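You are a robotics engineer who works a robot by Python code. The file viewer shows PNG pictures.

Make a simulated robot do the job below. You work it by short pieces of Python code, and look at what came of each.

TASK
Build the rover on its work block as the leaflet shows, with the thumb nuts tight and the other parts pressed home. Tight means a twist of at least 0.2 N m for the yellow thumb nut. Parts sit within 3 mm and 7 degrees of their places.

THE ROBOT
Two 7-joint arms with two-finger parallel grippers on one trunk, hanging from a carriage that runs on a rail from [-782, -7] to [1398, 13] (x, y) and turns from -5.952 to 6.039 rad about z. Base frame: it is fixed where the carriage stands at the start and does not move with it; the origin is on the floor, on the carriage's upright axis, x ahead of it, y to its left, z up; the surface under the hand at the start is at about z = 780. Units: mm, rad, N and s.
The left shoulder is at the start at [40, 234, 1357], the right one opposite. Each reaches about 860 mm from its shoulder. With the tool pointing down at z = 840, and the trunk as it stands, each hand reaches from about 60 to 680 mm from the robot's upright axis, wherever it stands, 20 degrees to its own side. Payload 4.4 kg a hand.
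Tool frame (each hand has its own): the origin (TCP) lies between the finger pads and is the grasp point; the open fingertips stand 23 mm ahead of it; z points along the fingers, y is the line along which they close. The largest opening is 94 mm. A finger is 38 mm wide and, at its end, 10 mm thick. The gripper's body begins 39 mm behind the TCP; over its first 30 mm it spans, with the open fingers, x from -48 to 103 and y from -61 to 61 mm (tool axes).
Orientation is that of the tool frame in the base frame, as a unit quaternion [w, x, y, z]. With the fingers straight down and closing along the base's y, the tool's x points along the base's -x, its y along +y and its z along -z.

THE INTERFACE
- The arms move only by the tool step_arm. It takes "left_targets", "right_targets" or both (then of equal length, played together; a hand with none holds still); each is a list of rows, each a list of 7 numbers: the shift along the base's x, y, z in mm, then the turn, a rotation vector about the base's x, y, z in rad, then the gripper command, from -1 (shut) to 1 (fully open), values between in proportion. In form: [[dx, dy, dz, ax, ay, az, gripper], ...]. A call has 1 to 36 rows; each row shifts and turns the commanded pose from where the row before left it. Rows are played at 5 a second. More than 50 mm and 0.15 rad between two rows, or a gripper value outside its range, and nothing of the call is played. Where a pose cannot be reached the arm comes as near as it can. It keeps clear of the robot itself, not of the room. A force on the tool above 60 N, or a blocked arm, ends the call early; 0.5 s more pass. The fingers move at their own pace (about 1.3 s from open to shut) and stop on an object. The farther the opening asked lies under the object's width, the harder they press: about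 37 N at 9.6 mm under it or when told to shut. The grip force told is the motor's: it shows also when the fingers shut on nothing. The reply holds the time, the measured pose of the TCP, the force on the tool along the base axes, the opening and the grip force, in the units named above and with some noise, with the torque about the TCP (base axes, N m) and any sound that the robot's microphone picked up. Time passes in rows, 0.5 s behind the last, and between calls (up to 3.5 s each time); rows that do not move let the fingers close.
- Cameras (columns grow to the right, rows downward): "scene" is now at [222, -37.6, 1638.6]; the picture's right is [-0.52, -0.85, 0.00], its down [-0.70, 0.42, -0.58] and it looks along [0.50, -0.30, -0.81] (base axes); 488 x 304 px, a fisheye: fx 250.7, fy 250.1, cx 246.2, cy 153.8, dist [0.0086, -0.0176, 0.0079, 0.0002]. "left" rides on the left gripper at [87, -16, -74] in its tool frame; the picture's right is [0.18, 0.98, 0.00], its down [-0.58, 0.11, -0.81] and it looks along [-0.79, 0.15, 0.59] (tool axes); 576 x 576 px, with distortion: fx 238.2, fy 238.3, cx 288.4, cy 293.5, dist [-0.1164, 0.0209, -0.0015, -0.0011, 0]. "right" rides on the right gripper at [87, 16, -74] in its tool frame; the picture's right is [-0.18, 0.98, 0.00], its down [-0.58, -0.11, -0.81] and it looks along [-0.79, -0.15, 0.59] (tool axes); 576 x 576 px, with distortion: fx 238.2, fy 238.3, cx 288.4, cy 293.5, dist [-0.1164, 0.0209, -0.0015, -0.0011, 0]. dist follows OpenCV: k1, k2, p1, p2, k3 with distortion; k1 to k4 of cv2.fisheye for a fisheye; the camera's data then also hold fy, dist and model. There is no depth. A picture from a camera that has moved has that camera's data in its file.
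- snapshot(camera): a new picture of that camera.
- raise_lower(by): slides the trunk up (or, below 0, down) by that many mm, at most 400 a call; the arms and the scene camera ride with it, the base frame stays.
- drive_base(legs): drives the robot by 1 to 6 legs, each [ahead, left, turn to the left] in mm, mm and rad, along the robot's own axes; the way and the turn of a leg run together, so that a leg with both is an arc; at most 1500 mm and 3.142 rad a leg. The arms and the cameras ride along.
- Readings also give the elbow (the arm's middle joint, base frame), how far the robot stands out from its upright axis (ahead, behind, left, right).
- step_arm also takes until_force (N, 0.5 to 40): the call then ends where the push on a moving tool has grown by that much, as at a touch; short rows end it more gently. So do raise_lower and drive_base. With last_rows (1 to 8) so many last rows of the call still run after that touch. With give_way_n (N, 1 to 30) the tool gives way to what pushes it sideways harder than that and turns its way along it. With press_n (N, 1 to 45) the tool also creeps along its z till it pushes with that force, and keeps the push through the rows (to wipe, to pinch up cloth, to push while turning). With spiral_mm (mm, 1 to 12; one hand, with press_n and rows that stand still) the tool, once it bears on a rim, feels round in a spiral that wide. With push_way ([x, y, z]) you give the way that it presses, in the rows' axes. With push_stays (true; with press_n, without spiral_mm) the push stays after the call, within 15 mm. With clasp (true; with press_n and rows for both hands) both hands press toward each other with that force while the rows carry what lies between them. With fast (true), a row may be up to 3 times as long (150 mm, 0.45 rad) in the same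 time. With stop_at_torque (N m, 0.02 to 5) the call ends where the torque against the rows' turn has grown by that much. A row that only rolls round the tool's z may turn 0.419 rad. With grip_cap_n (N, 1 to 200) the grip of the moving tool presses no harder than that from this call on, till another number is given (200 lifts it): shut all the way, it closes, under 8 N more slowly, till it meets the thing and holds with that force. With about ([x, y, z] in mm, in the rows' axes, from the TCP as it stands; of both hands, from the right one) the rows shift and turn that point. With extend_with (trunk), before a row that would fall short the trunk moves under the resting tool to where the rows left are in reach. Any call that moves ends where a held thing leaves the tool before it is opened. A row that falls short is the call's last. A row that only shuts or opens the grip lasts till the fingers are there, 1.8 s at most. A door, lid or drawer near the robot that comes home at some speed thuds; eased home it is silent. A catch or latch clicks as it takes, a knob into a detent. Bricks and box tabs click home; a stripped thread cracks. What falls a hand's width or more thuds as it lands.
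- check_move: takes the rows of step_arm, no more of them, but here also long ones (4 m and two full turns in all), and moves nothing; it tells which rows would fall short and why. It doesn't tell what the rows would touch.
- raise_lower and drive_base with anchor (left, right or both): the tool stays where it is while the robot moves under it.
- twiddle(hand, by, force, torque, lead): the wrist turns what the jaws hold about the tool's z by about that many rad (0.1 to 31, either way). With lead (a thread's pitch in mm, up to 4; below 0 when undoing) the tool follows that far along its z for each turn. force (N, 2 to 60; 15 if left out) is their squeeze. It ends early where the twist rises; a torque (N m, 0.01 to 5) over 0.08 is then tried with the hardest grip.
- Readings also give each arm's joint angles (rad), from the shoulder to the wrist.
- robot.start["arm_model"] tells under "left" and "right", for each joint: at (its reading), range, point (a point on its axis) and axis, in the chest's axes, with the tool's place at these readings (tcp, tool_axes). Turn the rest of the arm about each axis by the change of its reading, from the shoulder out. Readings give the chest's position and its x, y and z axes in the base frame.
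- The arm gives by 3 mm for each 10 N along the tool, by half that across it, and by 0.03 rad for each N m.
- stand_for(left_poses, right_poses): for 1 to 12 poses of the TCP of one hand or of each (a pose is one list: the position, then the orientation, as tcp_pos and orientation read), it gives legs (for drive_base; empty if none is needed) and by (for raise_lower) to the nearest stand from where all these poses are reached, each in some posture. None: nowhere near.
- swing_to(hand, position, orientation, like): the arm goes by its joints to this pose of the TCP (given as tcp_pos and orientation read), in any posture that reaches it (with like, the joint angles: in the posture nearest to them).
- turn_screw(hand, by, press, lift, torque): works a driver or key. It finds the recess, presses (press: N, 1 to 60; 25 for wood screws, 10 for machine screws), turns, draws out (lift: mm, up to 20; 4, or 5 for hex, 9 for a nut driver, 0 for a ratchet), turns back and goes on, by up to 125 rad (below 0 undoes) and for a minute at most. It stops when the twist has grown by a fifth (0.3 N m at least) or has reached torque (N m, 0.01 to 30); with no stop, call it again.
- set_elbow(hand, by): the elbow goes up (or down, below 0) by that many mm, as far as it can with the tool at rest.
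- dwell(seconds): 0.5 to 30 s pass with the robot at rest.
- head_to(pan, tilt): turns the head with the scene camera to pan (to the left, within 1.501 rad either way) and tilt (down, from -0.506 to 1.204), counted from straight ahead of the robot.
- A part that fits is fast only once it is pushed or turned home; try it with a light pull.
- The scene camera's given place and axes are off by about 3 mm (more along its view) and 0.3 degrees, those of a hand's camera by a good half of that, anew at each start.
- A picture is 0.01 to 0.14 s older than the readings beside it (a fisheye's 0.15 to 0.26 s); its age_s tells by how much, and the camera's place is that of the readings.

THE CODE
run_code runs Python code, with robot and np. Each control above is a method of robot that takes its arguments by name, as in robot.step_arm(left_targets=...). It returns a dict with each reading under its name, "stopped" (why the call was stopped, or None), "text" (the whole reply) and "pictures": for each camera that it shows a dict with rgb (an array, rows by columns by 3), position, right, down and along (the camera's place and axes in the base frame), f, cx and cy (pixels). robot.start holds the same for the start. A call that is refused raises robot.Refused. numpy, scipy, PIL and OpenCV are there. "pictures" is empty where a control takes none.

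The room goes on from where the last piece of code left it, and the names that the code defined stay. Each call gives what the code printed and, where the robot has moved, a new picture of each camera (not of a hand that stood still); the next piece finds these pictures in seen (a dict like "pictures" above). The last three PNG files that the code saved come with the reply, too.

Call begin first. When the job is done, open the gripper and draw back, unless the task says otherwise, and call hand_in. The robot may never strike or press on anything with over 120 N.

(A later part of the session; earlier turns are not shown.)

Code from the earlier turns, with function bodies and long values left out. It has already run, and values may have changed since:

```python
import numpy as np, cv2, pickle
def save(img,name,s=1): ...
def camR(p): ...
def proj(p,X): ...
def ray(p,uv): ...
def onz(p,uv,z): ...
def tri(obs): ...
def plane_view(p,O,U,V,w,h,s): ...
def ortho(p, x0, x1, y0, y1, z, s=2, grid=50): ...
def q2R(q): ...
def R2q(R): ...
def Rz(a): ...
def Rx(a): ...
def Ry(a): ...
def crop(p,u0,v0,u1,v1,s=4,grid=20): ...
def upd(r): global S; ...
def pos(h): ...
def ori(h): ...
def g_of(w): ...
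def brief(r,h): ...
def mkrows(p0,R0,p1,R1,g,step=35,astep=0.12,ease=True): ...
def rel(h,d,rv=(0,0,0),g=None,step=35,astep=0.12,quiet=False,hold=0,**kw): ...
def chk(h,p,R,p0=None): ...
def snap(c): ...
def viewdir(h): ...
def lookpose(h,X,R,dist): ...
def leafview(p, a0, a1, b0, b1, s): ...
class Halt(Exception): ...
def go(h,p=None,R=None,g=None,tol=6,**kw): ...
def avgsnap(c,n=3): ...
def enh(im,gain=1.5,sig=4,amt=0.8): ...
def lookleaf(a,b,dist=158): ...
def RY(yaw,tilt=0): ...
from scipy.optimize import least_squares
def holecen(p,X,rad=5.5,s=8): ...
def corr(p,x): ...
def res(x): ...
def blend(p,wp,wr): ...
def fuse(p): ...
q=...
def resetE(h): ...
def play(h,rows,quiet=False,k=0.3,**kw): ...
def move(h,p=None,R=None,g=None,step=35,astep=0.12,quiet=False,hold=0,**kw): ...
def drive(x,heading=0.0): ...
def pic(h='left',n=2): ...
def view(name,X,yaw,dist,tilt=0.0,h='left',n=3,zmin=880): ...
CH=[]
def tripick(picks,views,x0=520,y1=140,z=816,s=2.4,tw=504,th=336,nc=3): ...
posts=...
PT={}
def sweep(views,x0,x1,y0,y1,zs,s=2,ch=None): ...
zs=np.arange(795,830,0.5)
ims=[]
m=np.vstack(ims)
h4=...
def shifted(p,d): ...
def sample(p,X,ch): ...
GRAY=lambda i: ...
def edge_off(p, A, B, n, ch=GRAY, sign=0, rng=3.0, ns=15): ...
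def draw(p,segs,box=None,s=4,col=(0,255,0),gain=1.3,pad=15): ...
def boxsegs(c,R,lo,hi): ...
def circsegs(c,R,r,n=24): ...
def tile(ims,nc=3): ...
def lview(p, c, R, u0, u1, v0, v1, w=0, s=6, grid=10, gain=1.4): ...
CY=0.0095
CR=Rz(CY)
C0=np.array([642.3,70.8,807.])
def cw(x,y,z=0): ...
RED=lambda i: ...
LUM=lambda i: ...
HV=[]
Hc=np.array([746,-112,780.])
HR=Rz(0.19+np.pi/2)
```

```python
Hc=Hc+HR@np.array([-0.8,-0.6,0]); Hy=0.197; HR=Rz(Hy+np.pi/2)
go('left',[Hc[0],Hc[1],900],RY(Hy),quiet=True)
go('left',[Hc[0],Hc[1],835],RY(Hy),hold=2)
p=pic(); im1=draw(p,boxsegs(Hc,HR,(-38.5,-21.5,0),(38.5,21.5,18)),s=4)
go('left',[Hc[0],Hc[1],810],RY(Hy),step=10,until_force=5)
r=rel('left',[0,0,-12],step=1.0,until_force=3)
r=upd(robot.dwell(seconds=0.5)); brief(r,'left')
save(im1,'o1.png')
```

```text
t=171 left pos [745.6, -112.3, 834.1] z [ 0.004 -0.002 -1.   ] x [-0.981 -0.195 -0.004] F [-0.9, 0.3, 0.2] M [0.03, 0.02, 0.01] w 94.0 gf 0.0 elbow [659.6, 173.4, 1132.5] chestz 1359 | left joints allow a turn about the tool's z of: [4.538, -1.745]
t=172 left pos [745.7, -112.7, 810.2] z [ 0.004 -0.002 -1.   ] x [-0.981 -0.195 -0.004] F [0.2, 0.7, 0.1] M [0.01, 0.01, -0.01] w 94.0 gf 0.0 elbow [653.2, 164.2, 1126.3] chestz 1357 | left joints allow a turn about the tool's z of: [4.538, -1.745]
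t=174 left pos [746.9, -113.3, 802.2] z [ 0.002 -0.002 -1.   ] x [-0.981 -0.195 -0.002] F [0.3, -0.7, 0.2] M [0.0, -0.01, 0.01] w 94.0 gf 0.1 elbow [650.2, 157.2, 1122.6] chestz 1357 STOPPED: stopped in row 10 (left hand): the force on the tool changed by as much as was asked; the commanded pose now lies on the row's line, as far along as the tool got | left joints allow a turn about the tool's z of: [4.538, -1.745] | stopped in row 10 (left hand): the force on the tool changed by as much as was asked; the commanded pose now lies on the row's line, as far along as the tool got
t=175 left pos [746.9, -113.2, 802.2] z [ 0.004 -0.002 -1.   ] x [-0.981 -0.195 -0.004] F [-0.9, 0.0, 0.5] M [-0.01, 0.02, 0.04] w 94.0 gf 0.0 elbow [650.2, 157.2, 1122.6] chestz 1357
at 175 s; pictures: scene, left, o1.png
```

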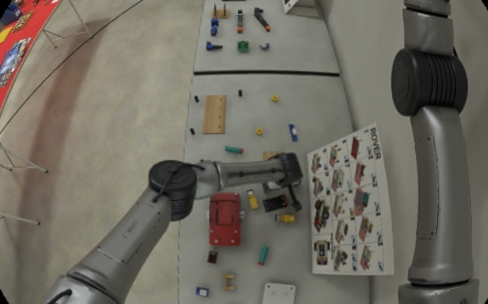

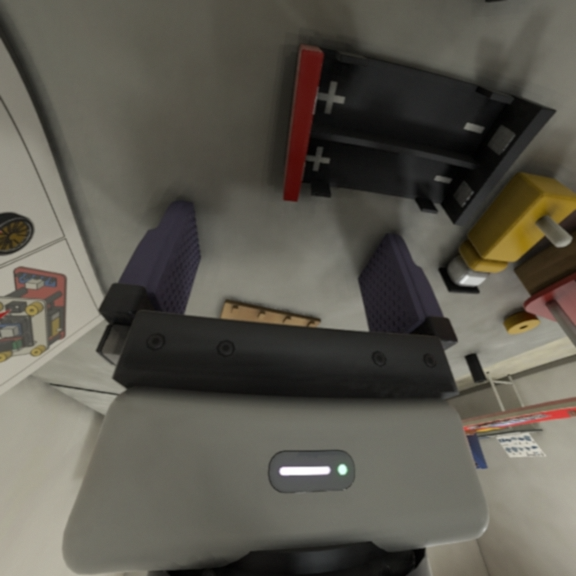

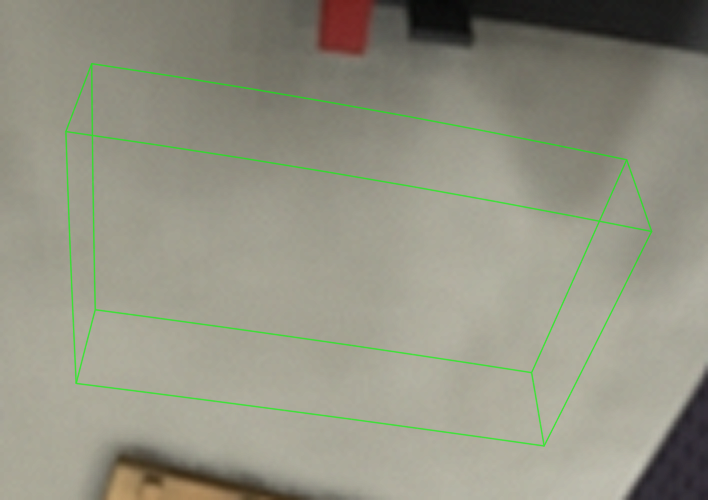

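```python
rel('left',[0,0,40],step=15,quiet=True)
go('left',[746,-90,920],RY(Hy),quiet=True)
p=view('h5',(700,-85,790),0.2,215,0.2); 
save(enh(ortho(p,590,830,-190,20,798,5,20),1.3),'o1.png')
sc=snap('scene'); save(ortho(sc,100,1300,-300,250,785,1.2,100),'o2.png')
```

```text
at 179 s; pictures: scene, left, o1.png, o2.png
```

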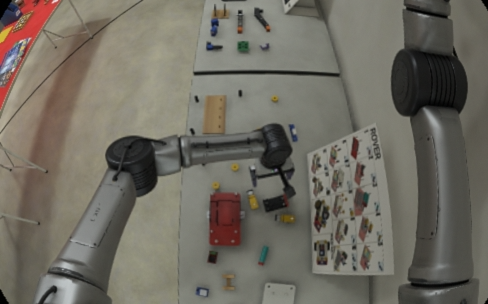

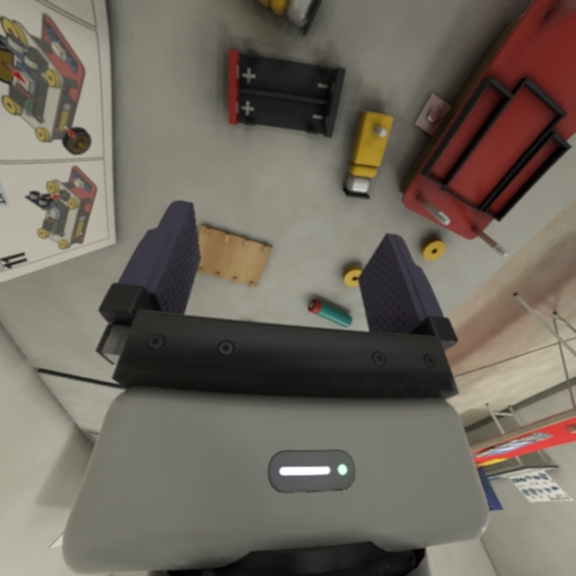

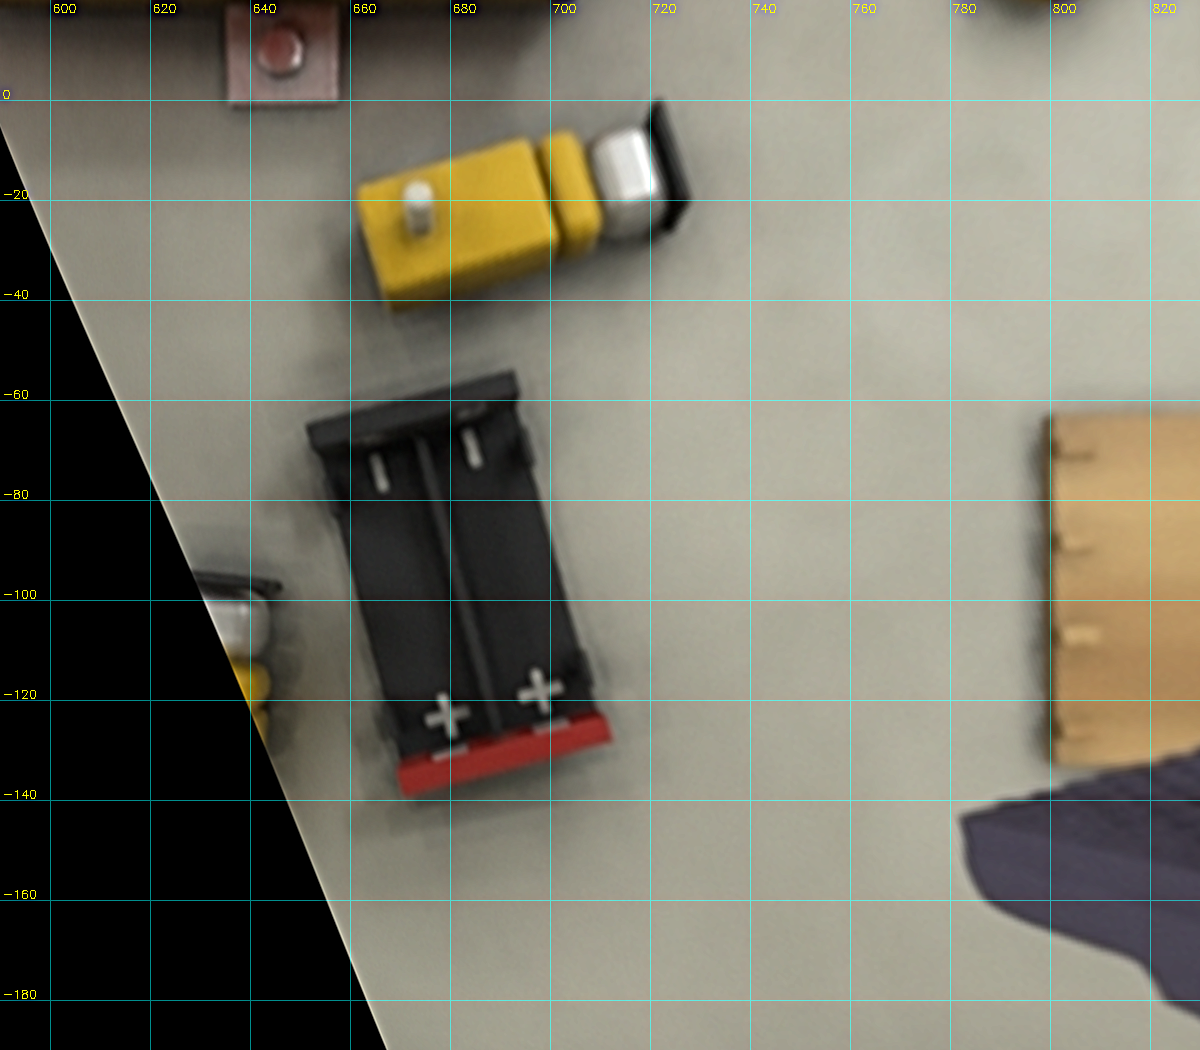

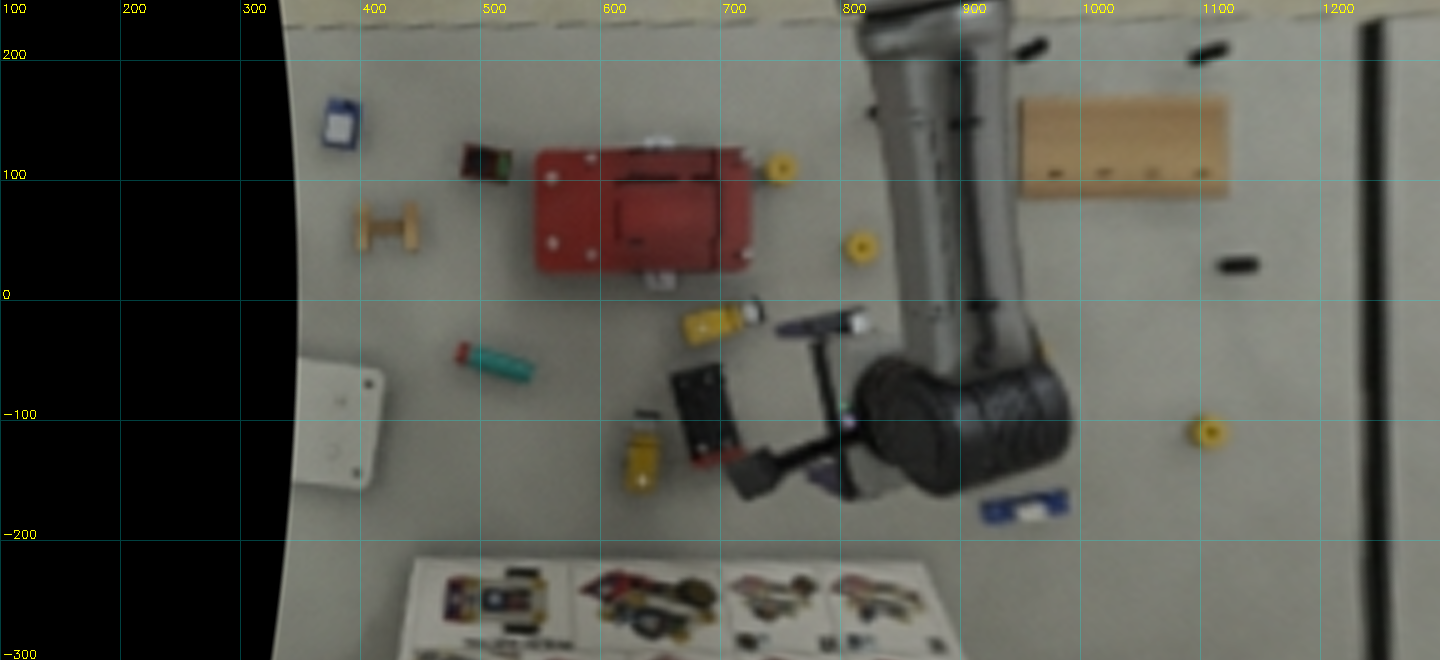

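```python
Hc=np.array([681.8,-96.5,780]); Hy=0.258; HR=Rz(Hy+np.pi/2)
go('left',[Hc[0],Hc[1],880],RY(Hy),g=g_of(87),quiet=True)
go('left',[Hc[0],Hc[1],832],RY(Hy),hold=2)
p=pic(); save(tile([draw(p,boxsegs(Hc,HR,(-38.5,-21.5,0),(38.5,21.5,18)),s=4),lview(p,Hc,HR,-55,55,-32,32,18,7)],2),'o1.png')
```

```text
t=182 left pos [682.2, -97.1, 832.4] z [-0.004 -0.002 -1.   ] x [-0.967 -0.256  0.004] F [-0.7, -0.2, 0.7] M [0.0, -0.01, 0.05] w 86.9 gf 0.0 elbow [656.2, 204.9, 1120.5] chestz 1359 | left joints allow a turn about the tool's z of: [5.061, -1.745]
at 182 s; pictures: scene, left, o1.png
```

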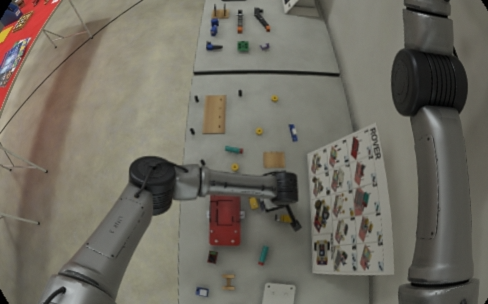

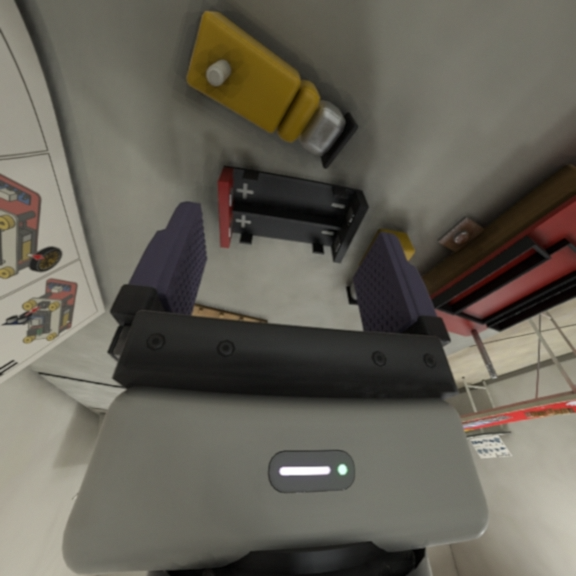

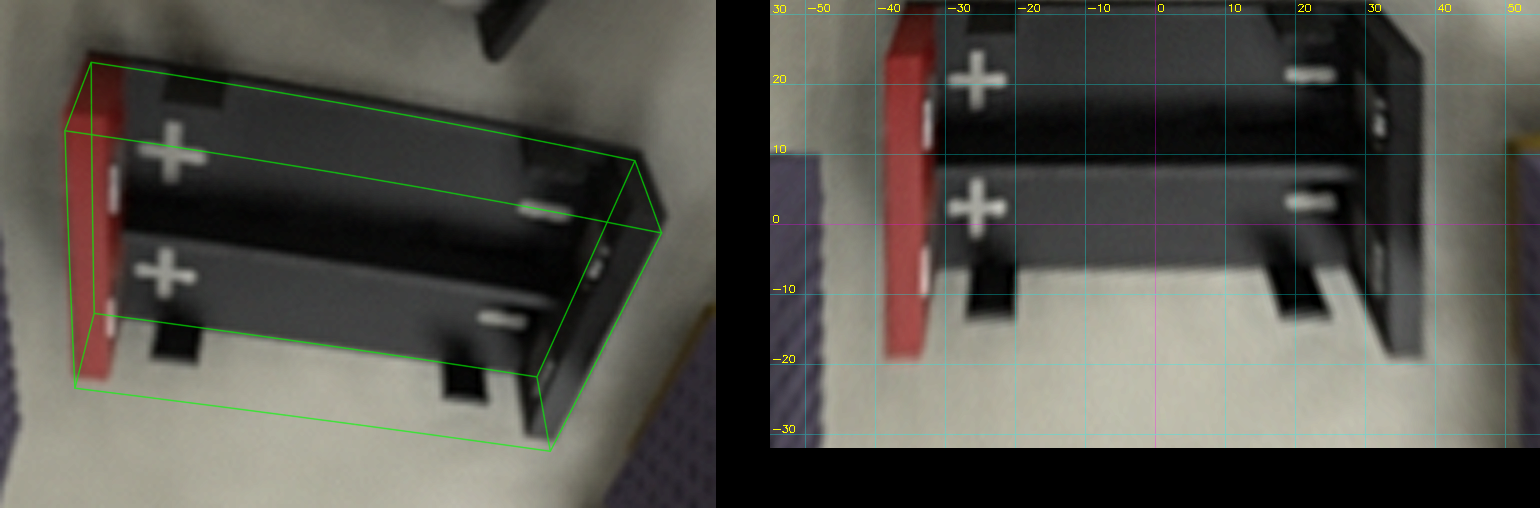

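```python
def grip(h,g,cap=None,quiet=False,hold=1):
    kw={} if cap is None else {'grip_cap_n':cap}
    return play(h,[[0,0,0,0,0,0,g]]*(1+hold),quiet,**kw)
c=Hc+HR@np.array([0,1.0,0])
go('left',[c[0],c[1],809.5],RY(Hy),step=8,until_force=5)
pa=pic()
grip('left',-1,cap=25)
pb=pic()
go('left',[c[0],c[1],900],RY(Hy),step=20,hold=2)
pc=pic()
def toolframe(p,yaw=0,off=(0,0,0)):
    # a frame with z up along -tool z, x along tool y (yaw 0), at the TCP plus off
    R=p['R']@np.array([[0,1,0],[1,0,0],[0,0,-1.]])@Rz(yaw); return p['tcp']+R@np.array(off,float),R
c,R=toolframe(pc,0,(0,0,-29.5))
save(tile([draw(pc,boxsegs(c,R,(-38.5,-21.5,0),(38.5,21.5,18)),s=4),lview(pc,c,R,-55,55,-32,32,18,7),lview(pa,Hc,HR,-55,55,-32,32,18,7),lview(pb,Hc,HR,-55,55,-32,32,18,7)],2),'o1.png')
```

```text
t=183 left pos [681.4, -95.1, 809.2] z [-0.004 -0.002 -1.   ] x [-0.967 -0.256  0.004] F [-0.4, -0.4, -0.2] M [0.01, -0.02, 0.0] w 86.9 gf 0.0 elbow [649.8, 198.7, 1113.4] chestz 1359 | left joints allow a turn about the tool's z of: [5.061, -1.745]
t=184 left pos [681.2, -95.4, 810.5] z [ 0.003  0.006 -1.   ] x [-0.967 -0.254 -0.005] F [0.4, 0.4, 0.1] M [0.0, 0.07, 0.0] w 76.9 gf 21.5 elbow [649.8, 198.7, 1113.4] chestz 1359 | left joints allow a turn about the tool's z of: [5.061, -1.745]
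t=186 left pos [681.3, -95.6, 898.6] z [ 0.003  0.006 -1.   ] x [-0.967 -0.254 -0.005] F [0.0, 1.4, 0.3] M [0.0, 0.03, 0.03] w 76.9 gf 22.1 elbow [676.6, 220.0, 1149.4] chestz 1358 | left joints allow a turn about the tool's z of: [5.061, -1.745]
at 186 s; pictures: scene, left, o1.png
```

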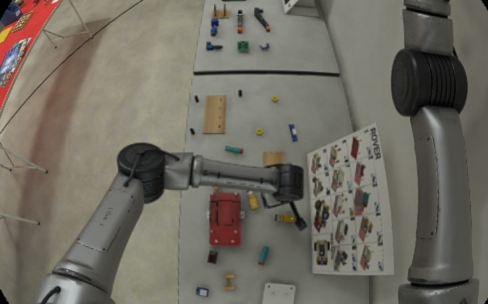

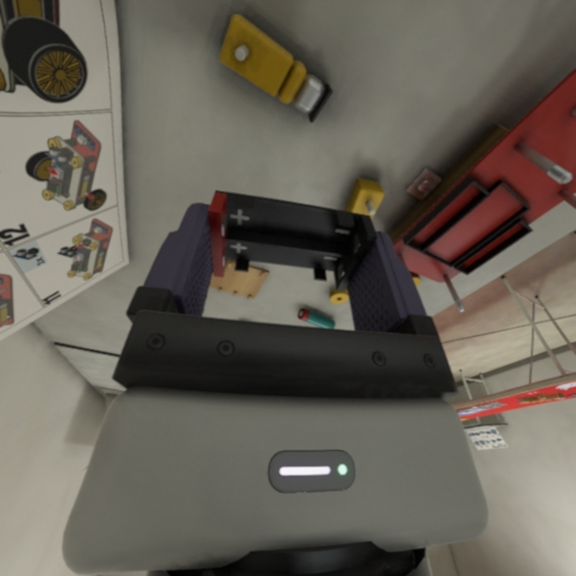

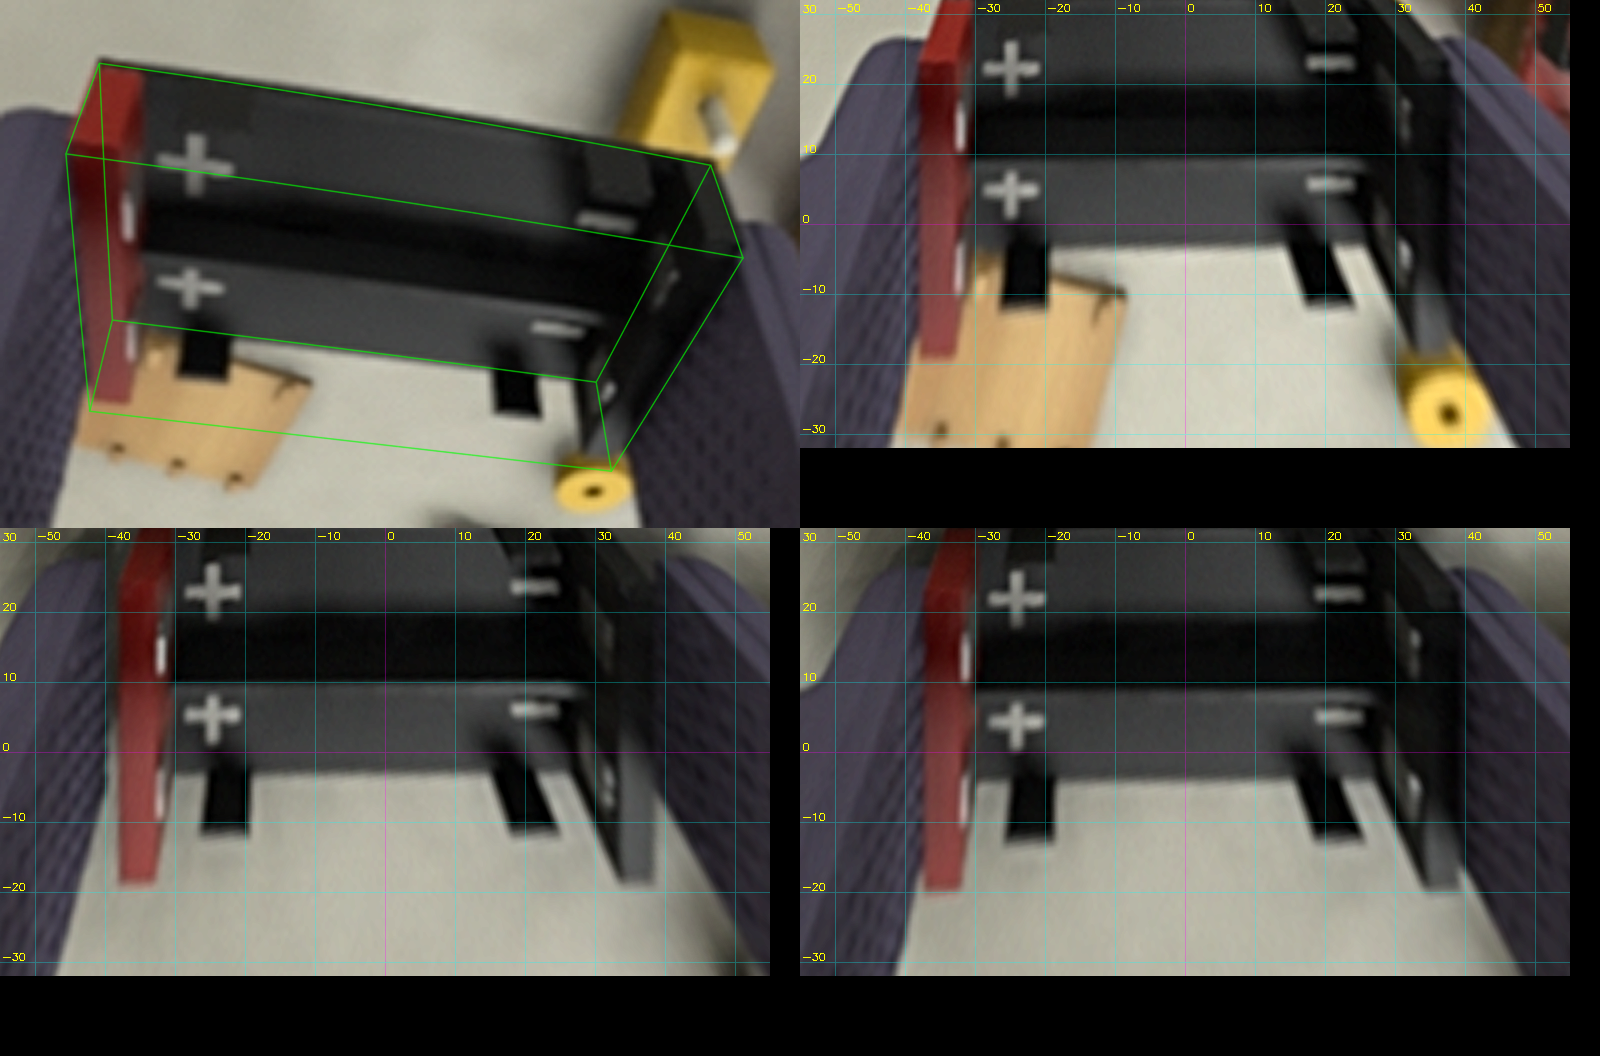

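```python
RP=RY(-np.pi/2+CY)
t=cw(2.8,0)
go('left',[t[0],-20,920],RP,quiet=True)
go('left',[t[0],t[1],915],RP,quiet=True)
go('left',[t[0],t[1],846],RP,step=15,hold=2)
p=pic()
def rect(c,R,x0,x1,y0,y1,z):
    P=[np.asarray(c,float)+R@np.array(v,float) for v in[(x0,y0,z),(x1,y0,z),(x1,y1,z),(x0,y1,z)]]
    return [(P[i],P[(i+1)%4]) for i in range(4)]
def chassis_segs(pockets=True):
    o=rect(C0,CR,-104.3,71.3,-50.3,50.3,0)
    if pockets: o+=rect(C0,CR,-38.5,44,-25,25,4)+rect(C0,CR,-28,42,25,50,8)+rect(C0,CR,-28,42,-50,-25,8)
    for sx in(-1,1):
        for sy in(-1,1): o+=[(cw(59*sx,37*sy,0),cw(59*sx,37*sy,46))]
    return o
save(draw(p,chassis_segs(),s=4),'o1.png'); save(lview(p,C0,CR,-55,60,-60,60,4,8),'o2.png'); print(p['tcp'])
```

```text
t=193 left pos [645.9, 72.2, 846.3] z [ 0.  0. -1.] x [-0.011  1.     0.   ] F [0.4, 0.2, 0.6] M [-0.02, -0.02, 0.01] w 76.9 gf 21.7 elbow [690.5, 335.4, 1199.3] chestz 1357 | left joints allow a turn about the tool's z of: [3.491, -4.189]
[645.662  71.444 846.554]
at 193 s; pictures: scene, left, o1.png, o2.png
```

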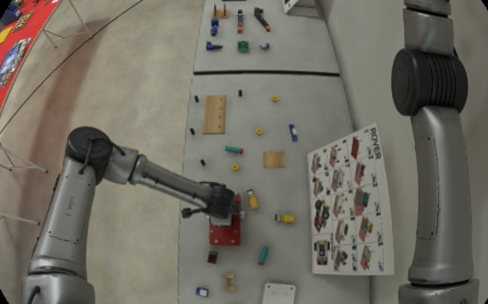

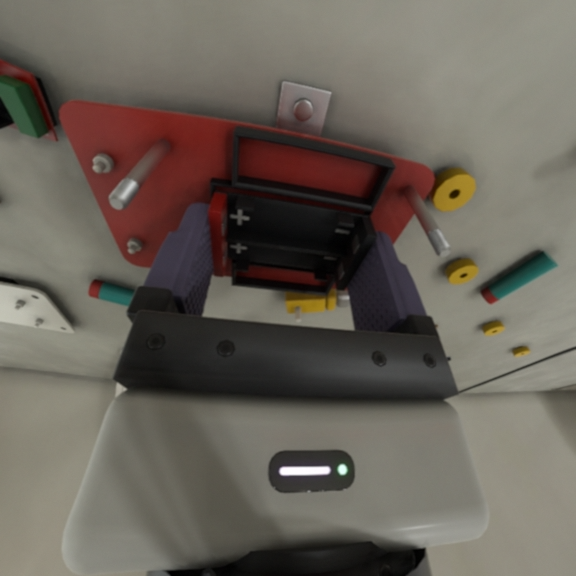

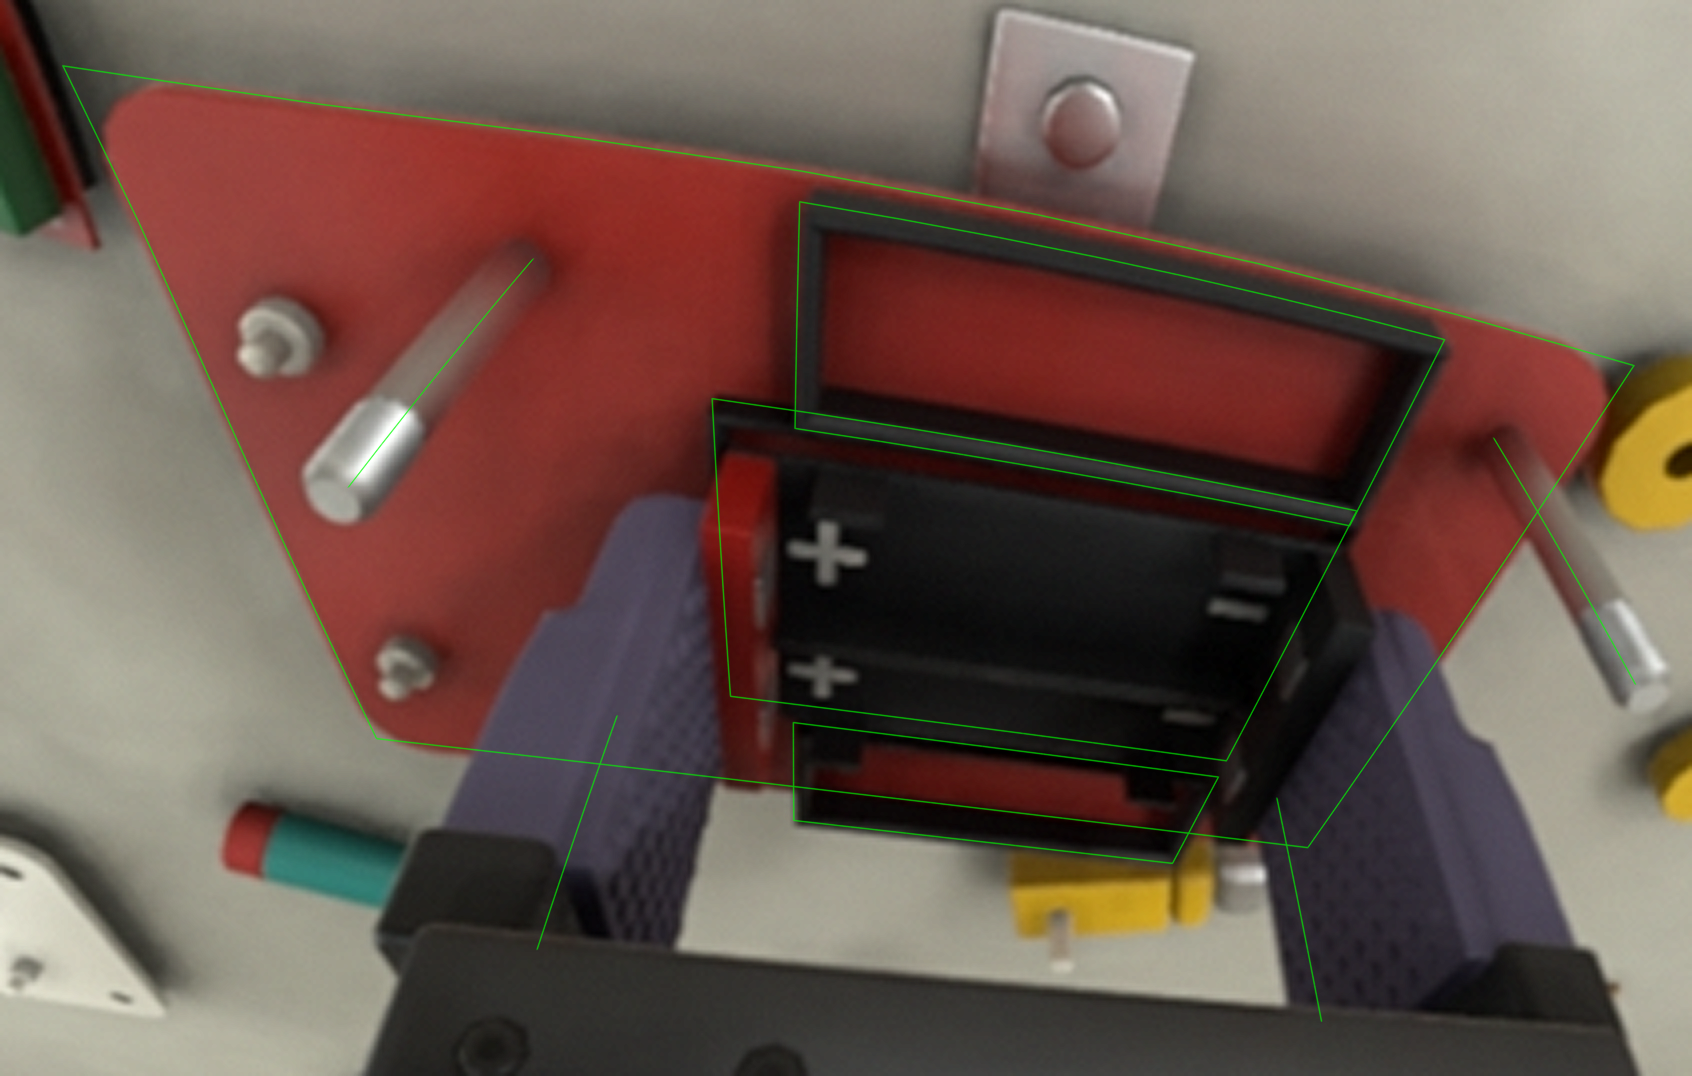

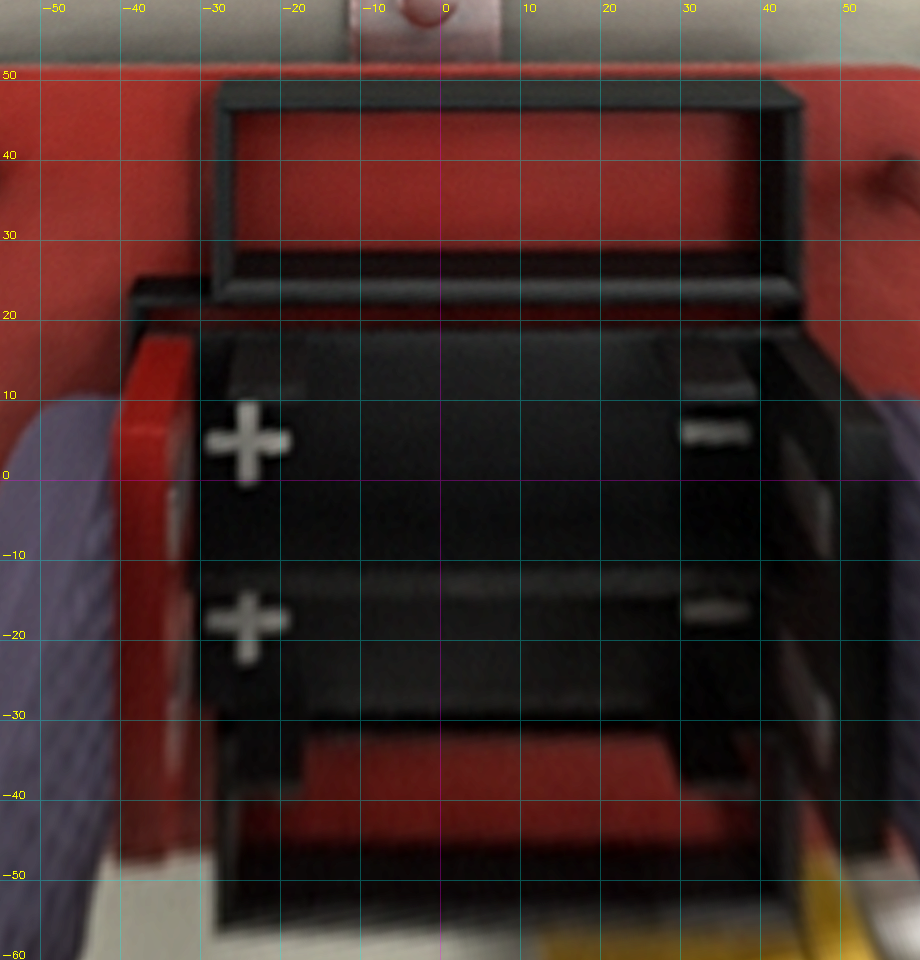

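```python
def dw(h='left',s=0.6):
    r=upd(robot.dwell(seconds=s)); brief(r,h); return r
rel('left',[-0.3,-0.5,0],quiet=True)
r=rel('left',[0,0,-14],step=0.8,until_force=6); dw()
p=pic(); save(draw(p,chassis_segs(),s=4,box=[180,110,420,320]),'o1.png')
```

```text
t=197 left pos [644.6, 71.0, 839.7] z [ 0.004 -0.004 -1.   ] x [-0.01   1.    -0.004] F [0.0, 1.1, 0.5] M [-0.03, -0.05, -0.03] w 76.9 gf 22.3 elbow [690.7, 329.9, 1193.1] chestz 1357 STOPPED: stopped in row 13 (left hand): the force on the tool changed by as much as was asked; the commanded pose now lies on the row's line, as far along as the tool got | left joints allow a turn about the tool's z of: [3.491, -4.189] | heard: snap | stopped in row 13 (left hand): the force on the tool changed by as much as was asked; the commanded pose now lies on the row's line, as far along as the tool got
t=198 left pos [644.7, 71.0, 839.7] z [ 0.004 -0.004 -1.   ] x [-0.01   1.    -0.004] F [-0.3, 0.6, 0.5] M [-0.11, -0.09, 0.0] w 76.9 gf 21.2 elbow [690.7, 329.9, 1193.1] chestz 1357
at 198 s; pictures: scene, left, o1.png
```

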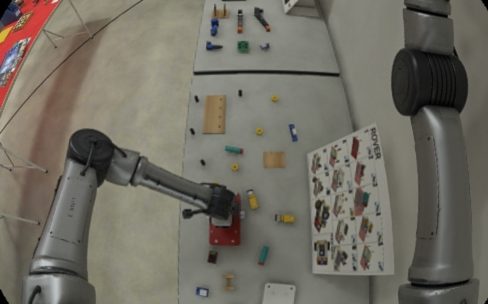

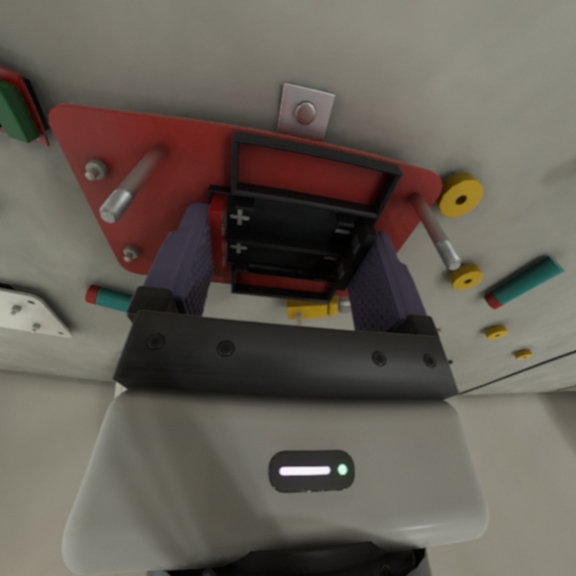

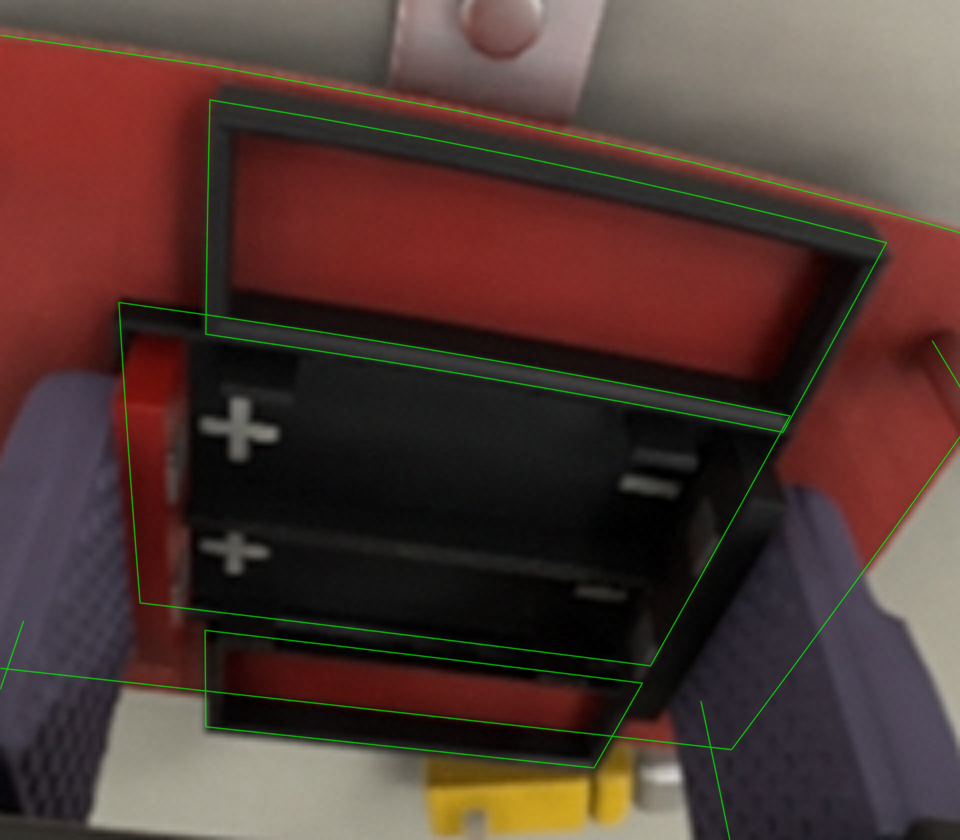

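```python
def brief(r,h):
    R=q2R(r[h+'_orientation'])
    s='t=%.0f pos %s F %s M %s w %.1f gf %.1f'%(r['time_s'],r[h+'_tcp_pos'],r[h+'_wrist_force'],r[h+'_moment'],r[h+'_width'],r[h+'_grip_force'])
    if r.get('stopped'): s+=' STOP: '+str(r['stopped']).replace('; the commanded pose now lies on the row\'s line, as far along as the tool got','').replace('the force on the tool changed by as much as was asked','touch')
    known=('time_s','left_','right_','trunk travel','robot x','stands out','chest ','head pan','left joints allow','right joints allow')
    ex=[l for l in r['text'].split('\n') if l.strip() and not l.startswith(known) and l!=r.get('stopped')]
    if ex: s+=' | '+' | '.join(ex)
    print(s)
for i in range(6):
    r=rel('left',[0,0,-1.2],hold=2)
    if r['left_wrist_force'][2]>15: break
for i in range(8):
    r=rel('left',[0,0,1.2],hold=2)
    if r['left_wrist_force'][2]<-3: break
```

```text
t=198 pos [644.7, 71.0, 839.7] F [-0.7, 0.5, 2.9] M [-0.06, -0.06, 0.01] w 76.9 gf 21.3
t=199 pos [644.7, 71.0, 839.7] F [-1.7, 1.8, 5.8] M [-0.07, -0.08, 0.01] w 76.9 gf 21.4
t=200 pos [644.7, 71.0, 839.7] F [-1.6, 0.3, 8.2] M [-0.06, -0.05, 0.0] w 76.9 gf 21.6
t=200 pos [644.7, 71.0, 839.7] F [-2.4, 1.4, 11.9] M [-0.02, -0.03, -0.02] w 76.9 gf 21.7
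t=201 pos [644.8, 70.9, 839.7] F [-2.7, 2.2, 17.2] M [-0.01, -0.04, -0.01] w 76.9 gf 21.9
t=202 pos [644.8, 70.9, 839.7] F [-2.0, 1.4, 13.3] M [-0.08, -0.06, 0.03] w 76.9 gf 21.9
t=202 pos [644.8, 70.9, 839.7] F [-1.9, 0.7, 7.7] M [-0.05, -0.07, 0.01] w 76.9 gf 21.9
t=203 pos [644.8, 70.9, 839.7] F [-1.5, 1.2, 6.2] M [-0.07, -0.08, -0.04] w 76.9 gf 21.7
t=204 pos [644.8, 70.9, 839.7] F [-1.5, 0.0, 3.1] M [-0.08, -0.07, -0.05] w 76.9 gf 21.6
t=204 pos [644.8, 70.9, 839.7] F [-1.2, -0.1, -1.0] M [-0.04, -0.1, 0.0] w 76.9 gf 21.4
t=205 pos [644.6, 70.9, 840.2] F [-0.1, -0.1, -2.1] M [0.05, -0.04, 0.04] w 76.9 gf 21.1
t=206 pos [645.1, 70.8, 841.8] F [0.2, -0.5, -2.4] M [0.0, -0.03, 0.0] w 76.9 gf 21.8
t=207 pos [644.9, 70.8, 842.3] F [-0.1, 0.2, -1.6] M [-0.02, -0.03, 0.03] w 76.9 gf 21.9
at 207 s; pictures: scene
```

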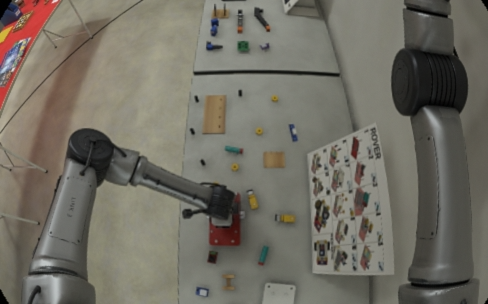

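```python
p=pic(); c,R=toolframe(p,0,(0,0,-29.5))
i1=lview(p,c,R,-55,55,-32,32,18,7); i0=lview(pc,*toolframe(pc,0,(0,0,-29.5)),-55,55,-32,32,18,7)
for i in range(9):
    r=rel('left',[0,0,-1.2],hold=2)
    if r['left_wrist_force'][2]>8: break
p2=pic()
save(tile([i0,i1,enh(crop(p,190,160,400,300,4,0),2.2),enh(crop(p2,190,160,400,300,4,0),2.2)],2),'o1.png')
```

```text
t=207 pos [644.9, 70.8, 841.8] F [0.0, -0.1, -1.5] M [0.0, -0.06, -0.02] w 76.9 gf 21.8
t=208 pos [644.6, 70.1, 840.1] F [-0.7, -0.7, -3.1] M [-0.03, -0.05, -0.02] w 76.9 gf 21.2
t=209 pos [644.9, 70.9, 839.1] F [-0.2, -0.1, -1.0] M [-0.03, -0.06, -0.02] w 76.9 gf 21.9
t=209 pos [645.0, 70.9, 839.1] F [-1.0, 0.3, 3.2] M [-0.05, -0.04, -0.01] w 76.9 gf 22.3
t=210 pos [645.0, 70.9, 839.1] F [-1.2, 1.5, 5.4] M [-0.03, -0.03, -0.01] w 76.9 gf 21.6
t=211 pos [645.0, 70.9, 839.1] F [-1.8, 0.8, 8.7] M [-0.01, -0.07, -0.02] w 76.9 gf 21.5
at 211 s; pictures: scene, o1.png
```

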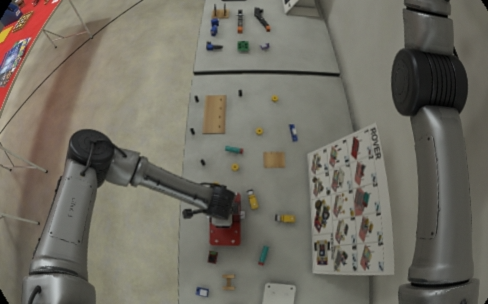

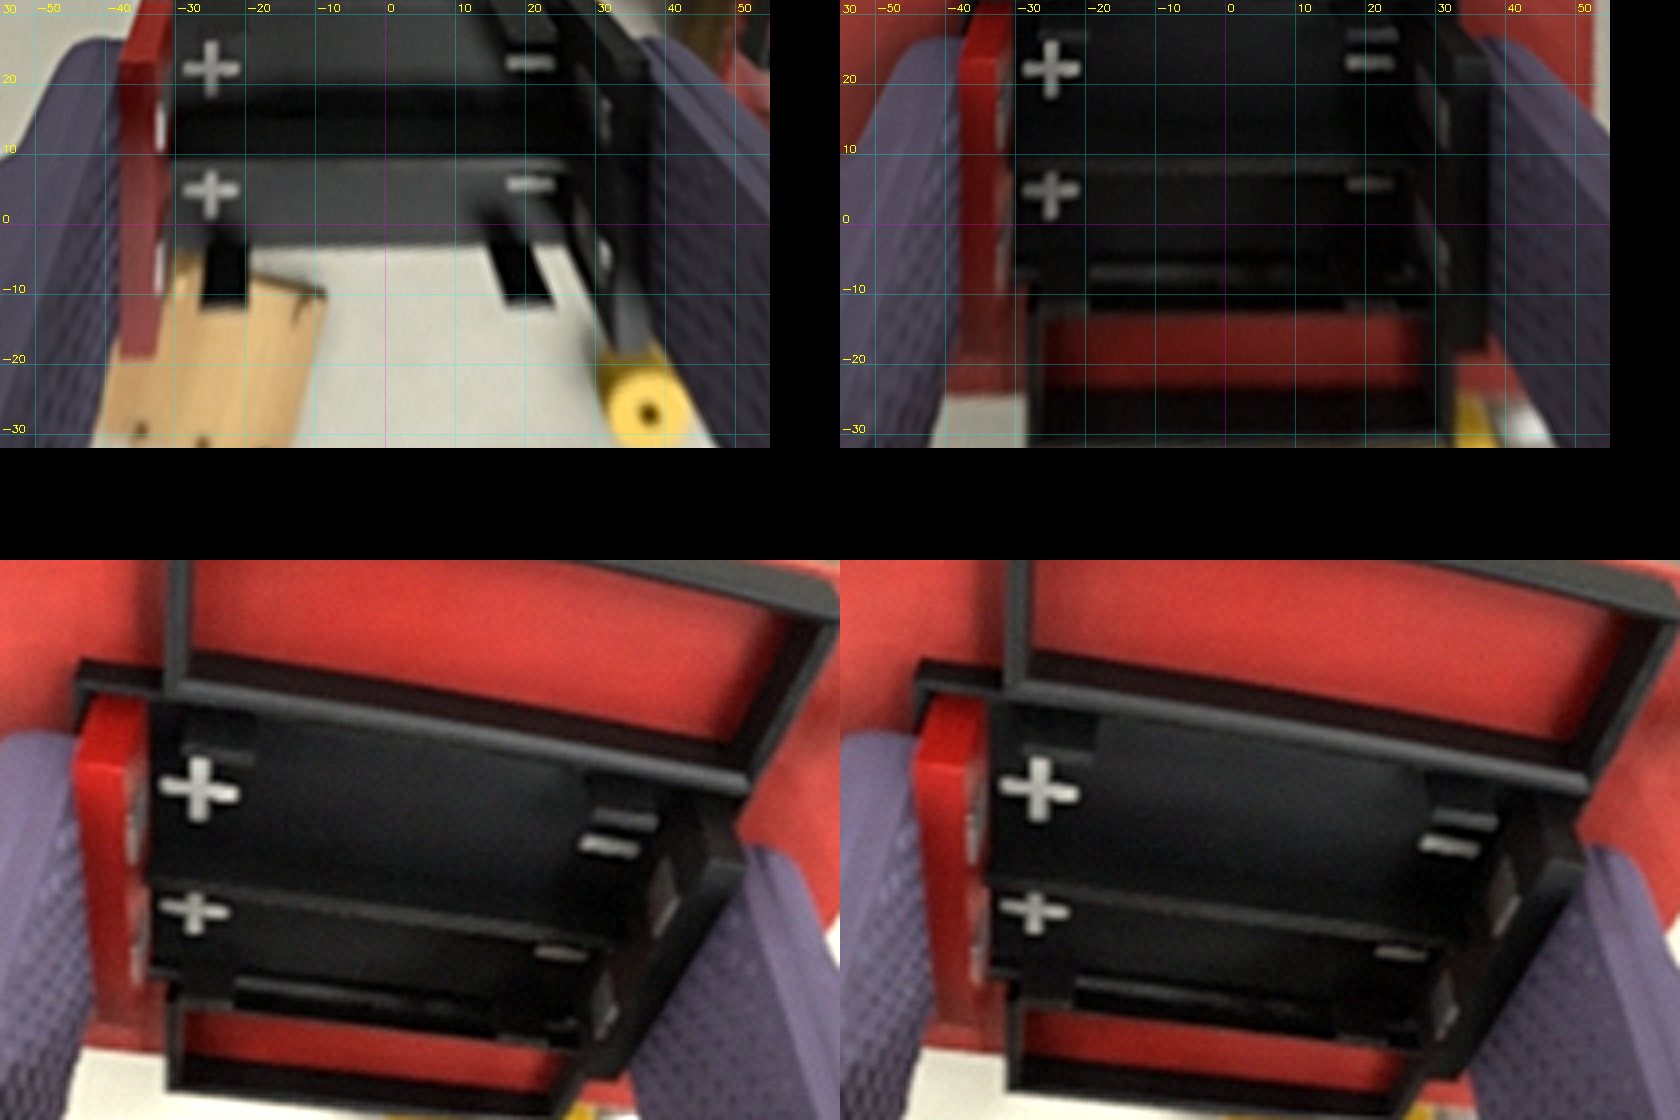

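```python
def regshift(ref,p,box,z):
    # true camera shift between ref and p, from a patch of the plane z (orientation taken as unchanged)
    x0,x1,y0,y1=box
    xs,ys=np.meshgrid(np.arange(x0,x1,0.5),np.arange(y0,y1,0.5)); X=np.stack([xs,ys,0*xs+z],-1)
    a=sample(ref,X,GRAY); a=a-cv2.GaussianBlur(a,(0,0),8); a/=a.std()
    q=dict(ref); q['rgb']=p['rgb']
    def f(d):
        b=sample(shifted(q,d),X,GRAY); b=b-cv2.GaussianBlur(b,(0,0),8); return (b/b.std()-a).ravel()
    return least_squares(f,np.zeros(3)+1e-3,diff_step=None,x_scale=1,jac=lambda d:np.stack([(f(d+e*0.2)-f(d-e*0.2))/0.4 for e in np.eye(3)],1)).x
print('p vs p2',regshift(p2,p,(530,720,100,130),807))
for d in [1.5,1.5,1.5,1.5,1.5,1.5]:
    r=rel('left',[0,0,d],hold=2); q=pic(); print('   true shift',regshift(p2,q,(530,720,100,130),807))
    if r['left_wrist_force'][2]<-4: break
save(tile([enh(crop(p2,190,160,400,300,4,0),2.2),enh(crop(q,190,160,400,300,4,0),2.2)],2),'o1.png')
```

```text
Traceback (most recent call last):
  File "code34", line 11, in <module>
    print('p vs p2',regshift(p2,p,(530,720,100,130),807))
                    ~~~~~~~~^^^^^^^^^^^^^^^^^^^^^^^^^^^^
  File "code34", line 10, in regshift
    return least_squares(f,np.zeros(3)+1e-3,diff_step=None,x_scale=1,jac=lambda d:np.stack([(f(d+e*0.2)-f(d-e*0.2))/0.4 for e in np.eye(3)],1)).x
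           ~~~~~~~~~~~~~^^^^^^^^^^^^^^^^^^^^^^^^^^^^^^^^^^^^^^^^^^^^^^^^^^^^^^^^^^^^^^^^^^^^^^^^^^^^^^^^^^^^^^^^^^^^^^^^^^^^^^^^^^^^^^^^^^^^^^^
ValueError: Residuals are not finite in the initial point.
at 211 s; pictures: none, as the robot has not moved
```

```python
BX=(550,700,98,122)
print('p vs p2',regshift(p2,p,BX,807))
for d in [1.5,1.5,1.5,1.5,1.5,1.5]:
    r=rel('left',[0,0,d],hold=2); q=pic(); print('   true shift',regshift(p2,q,BX,807))
    if r['left_wrist_force'][2]<-4: break
save(tile([enh(crop(p2,190,160,400,300,4,0),2.2),enh(crop(q,190,160,400,300,4,0),2.2)],2),'o1.png')
```

```text
p vs p2 [-0.048 -0.058 -0.015]
t=212 pos [645.0, 70.9, 839.1] F [-1.8, 1.0, 4.7] M [-0.05, -0.03, -0.01] w 76.9 gf 21.9
   true shift [-0.    -0.     0.001]
t=212 pos [645.0, 70.9, 839.1] F [0.6, 0.3, -0.2] M [-0.06, -0.06, -0.01] w 76.9 gf 21.6
   true shift [-0.033 -0.01  -0.005]
t=213 pos [644.9, 70.9, 839.4] F [-1.3, 1.0, -1.9] M [0.01, -0.08, 0.0] w 76.9 gf 22.0
   true shift [-0.018 -0.002 -0.005]
t=214 pos [645.6, 70.6, 841.0] F [-0.9, 0.6, -1.9] M [-0.02, -0.01, 0.0] w 76.9 gf 22.0
   true shift [-0.042 -0.059 -0.02 ]
t=214 pos [645.1, 69.5, 843.3] F [0.7, -1.2, -2.7] M [-0.04, -0.04, -0.01] w 76.9 gf 21.7
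   true shift [-0.038 -0.072 -0.012]
t=215 pos [645.5, 71.6, 844.9] F [-0.3, 0.1, -2.6] M [-0.01, -0.01, 0.02] w 76.9 gf 21.7
   true shift [-0.029 -0.114 -0.024]
at 215 s; pictures: scene, left, o1.png
```

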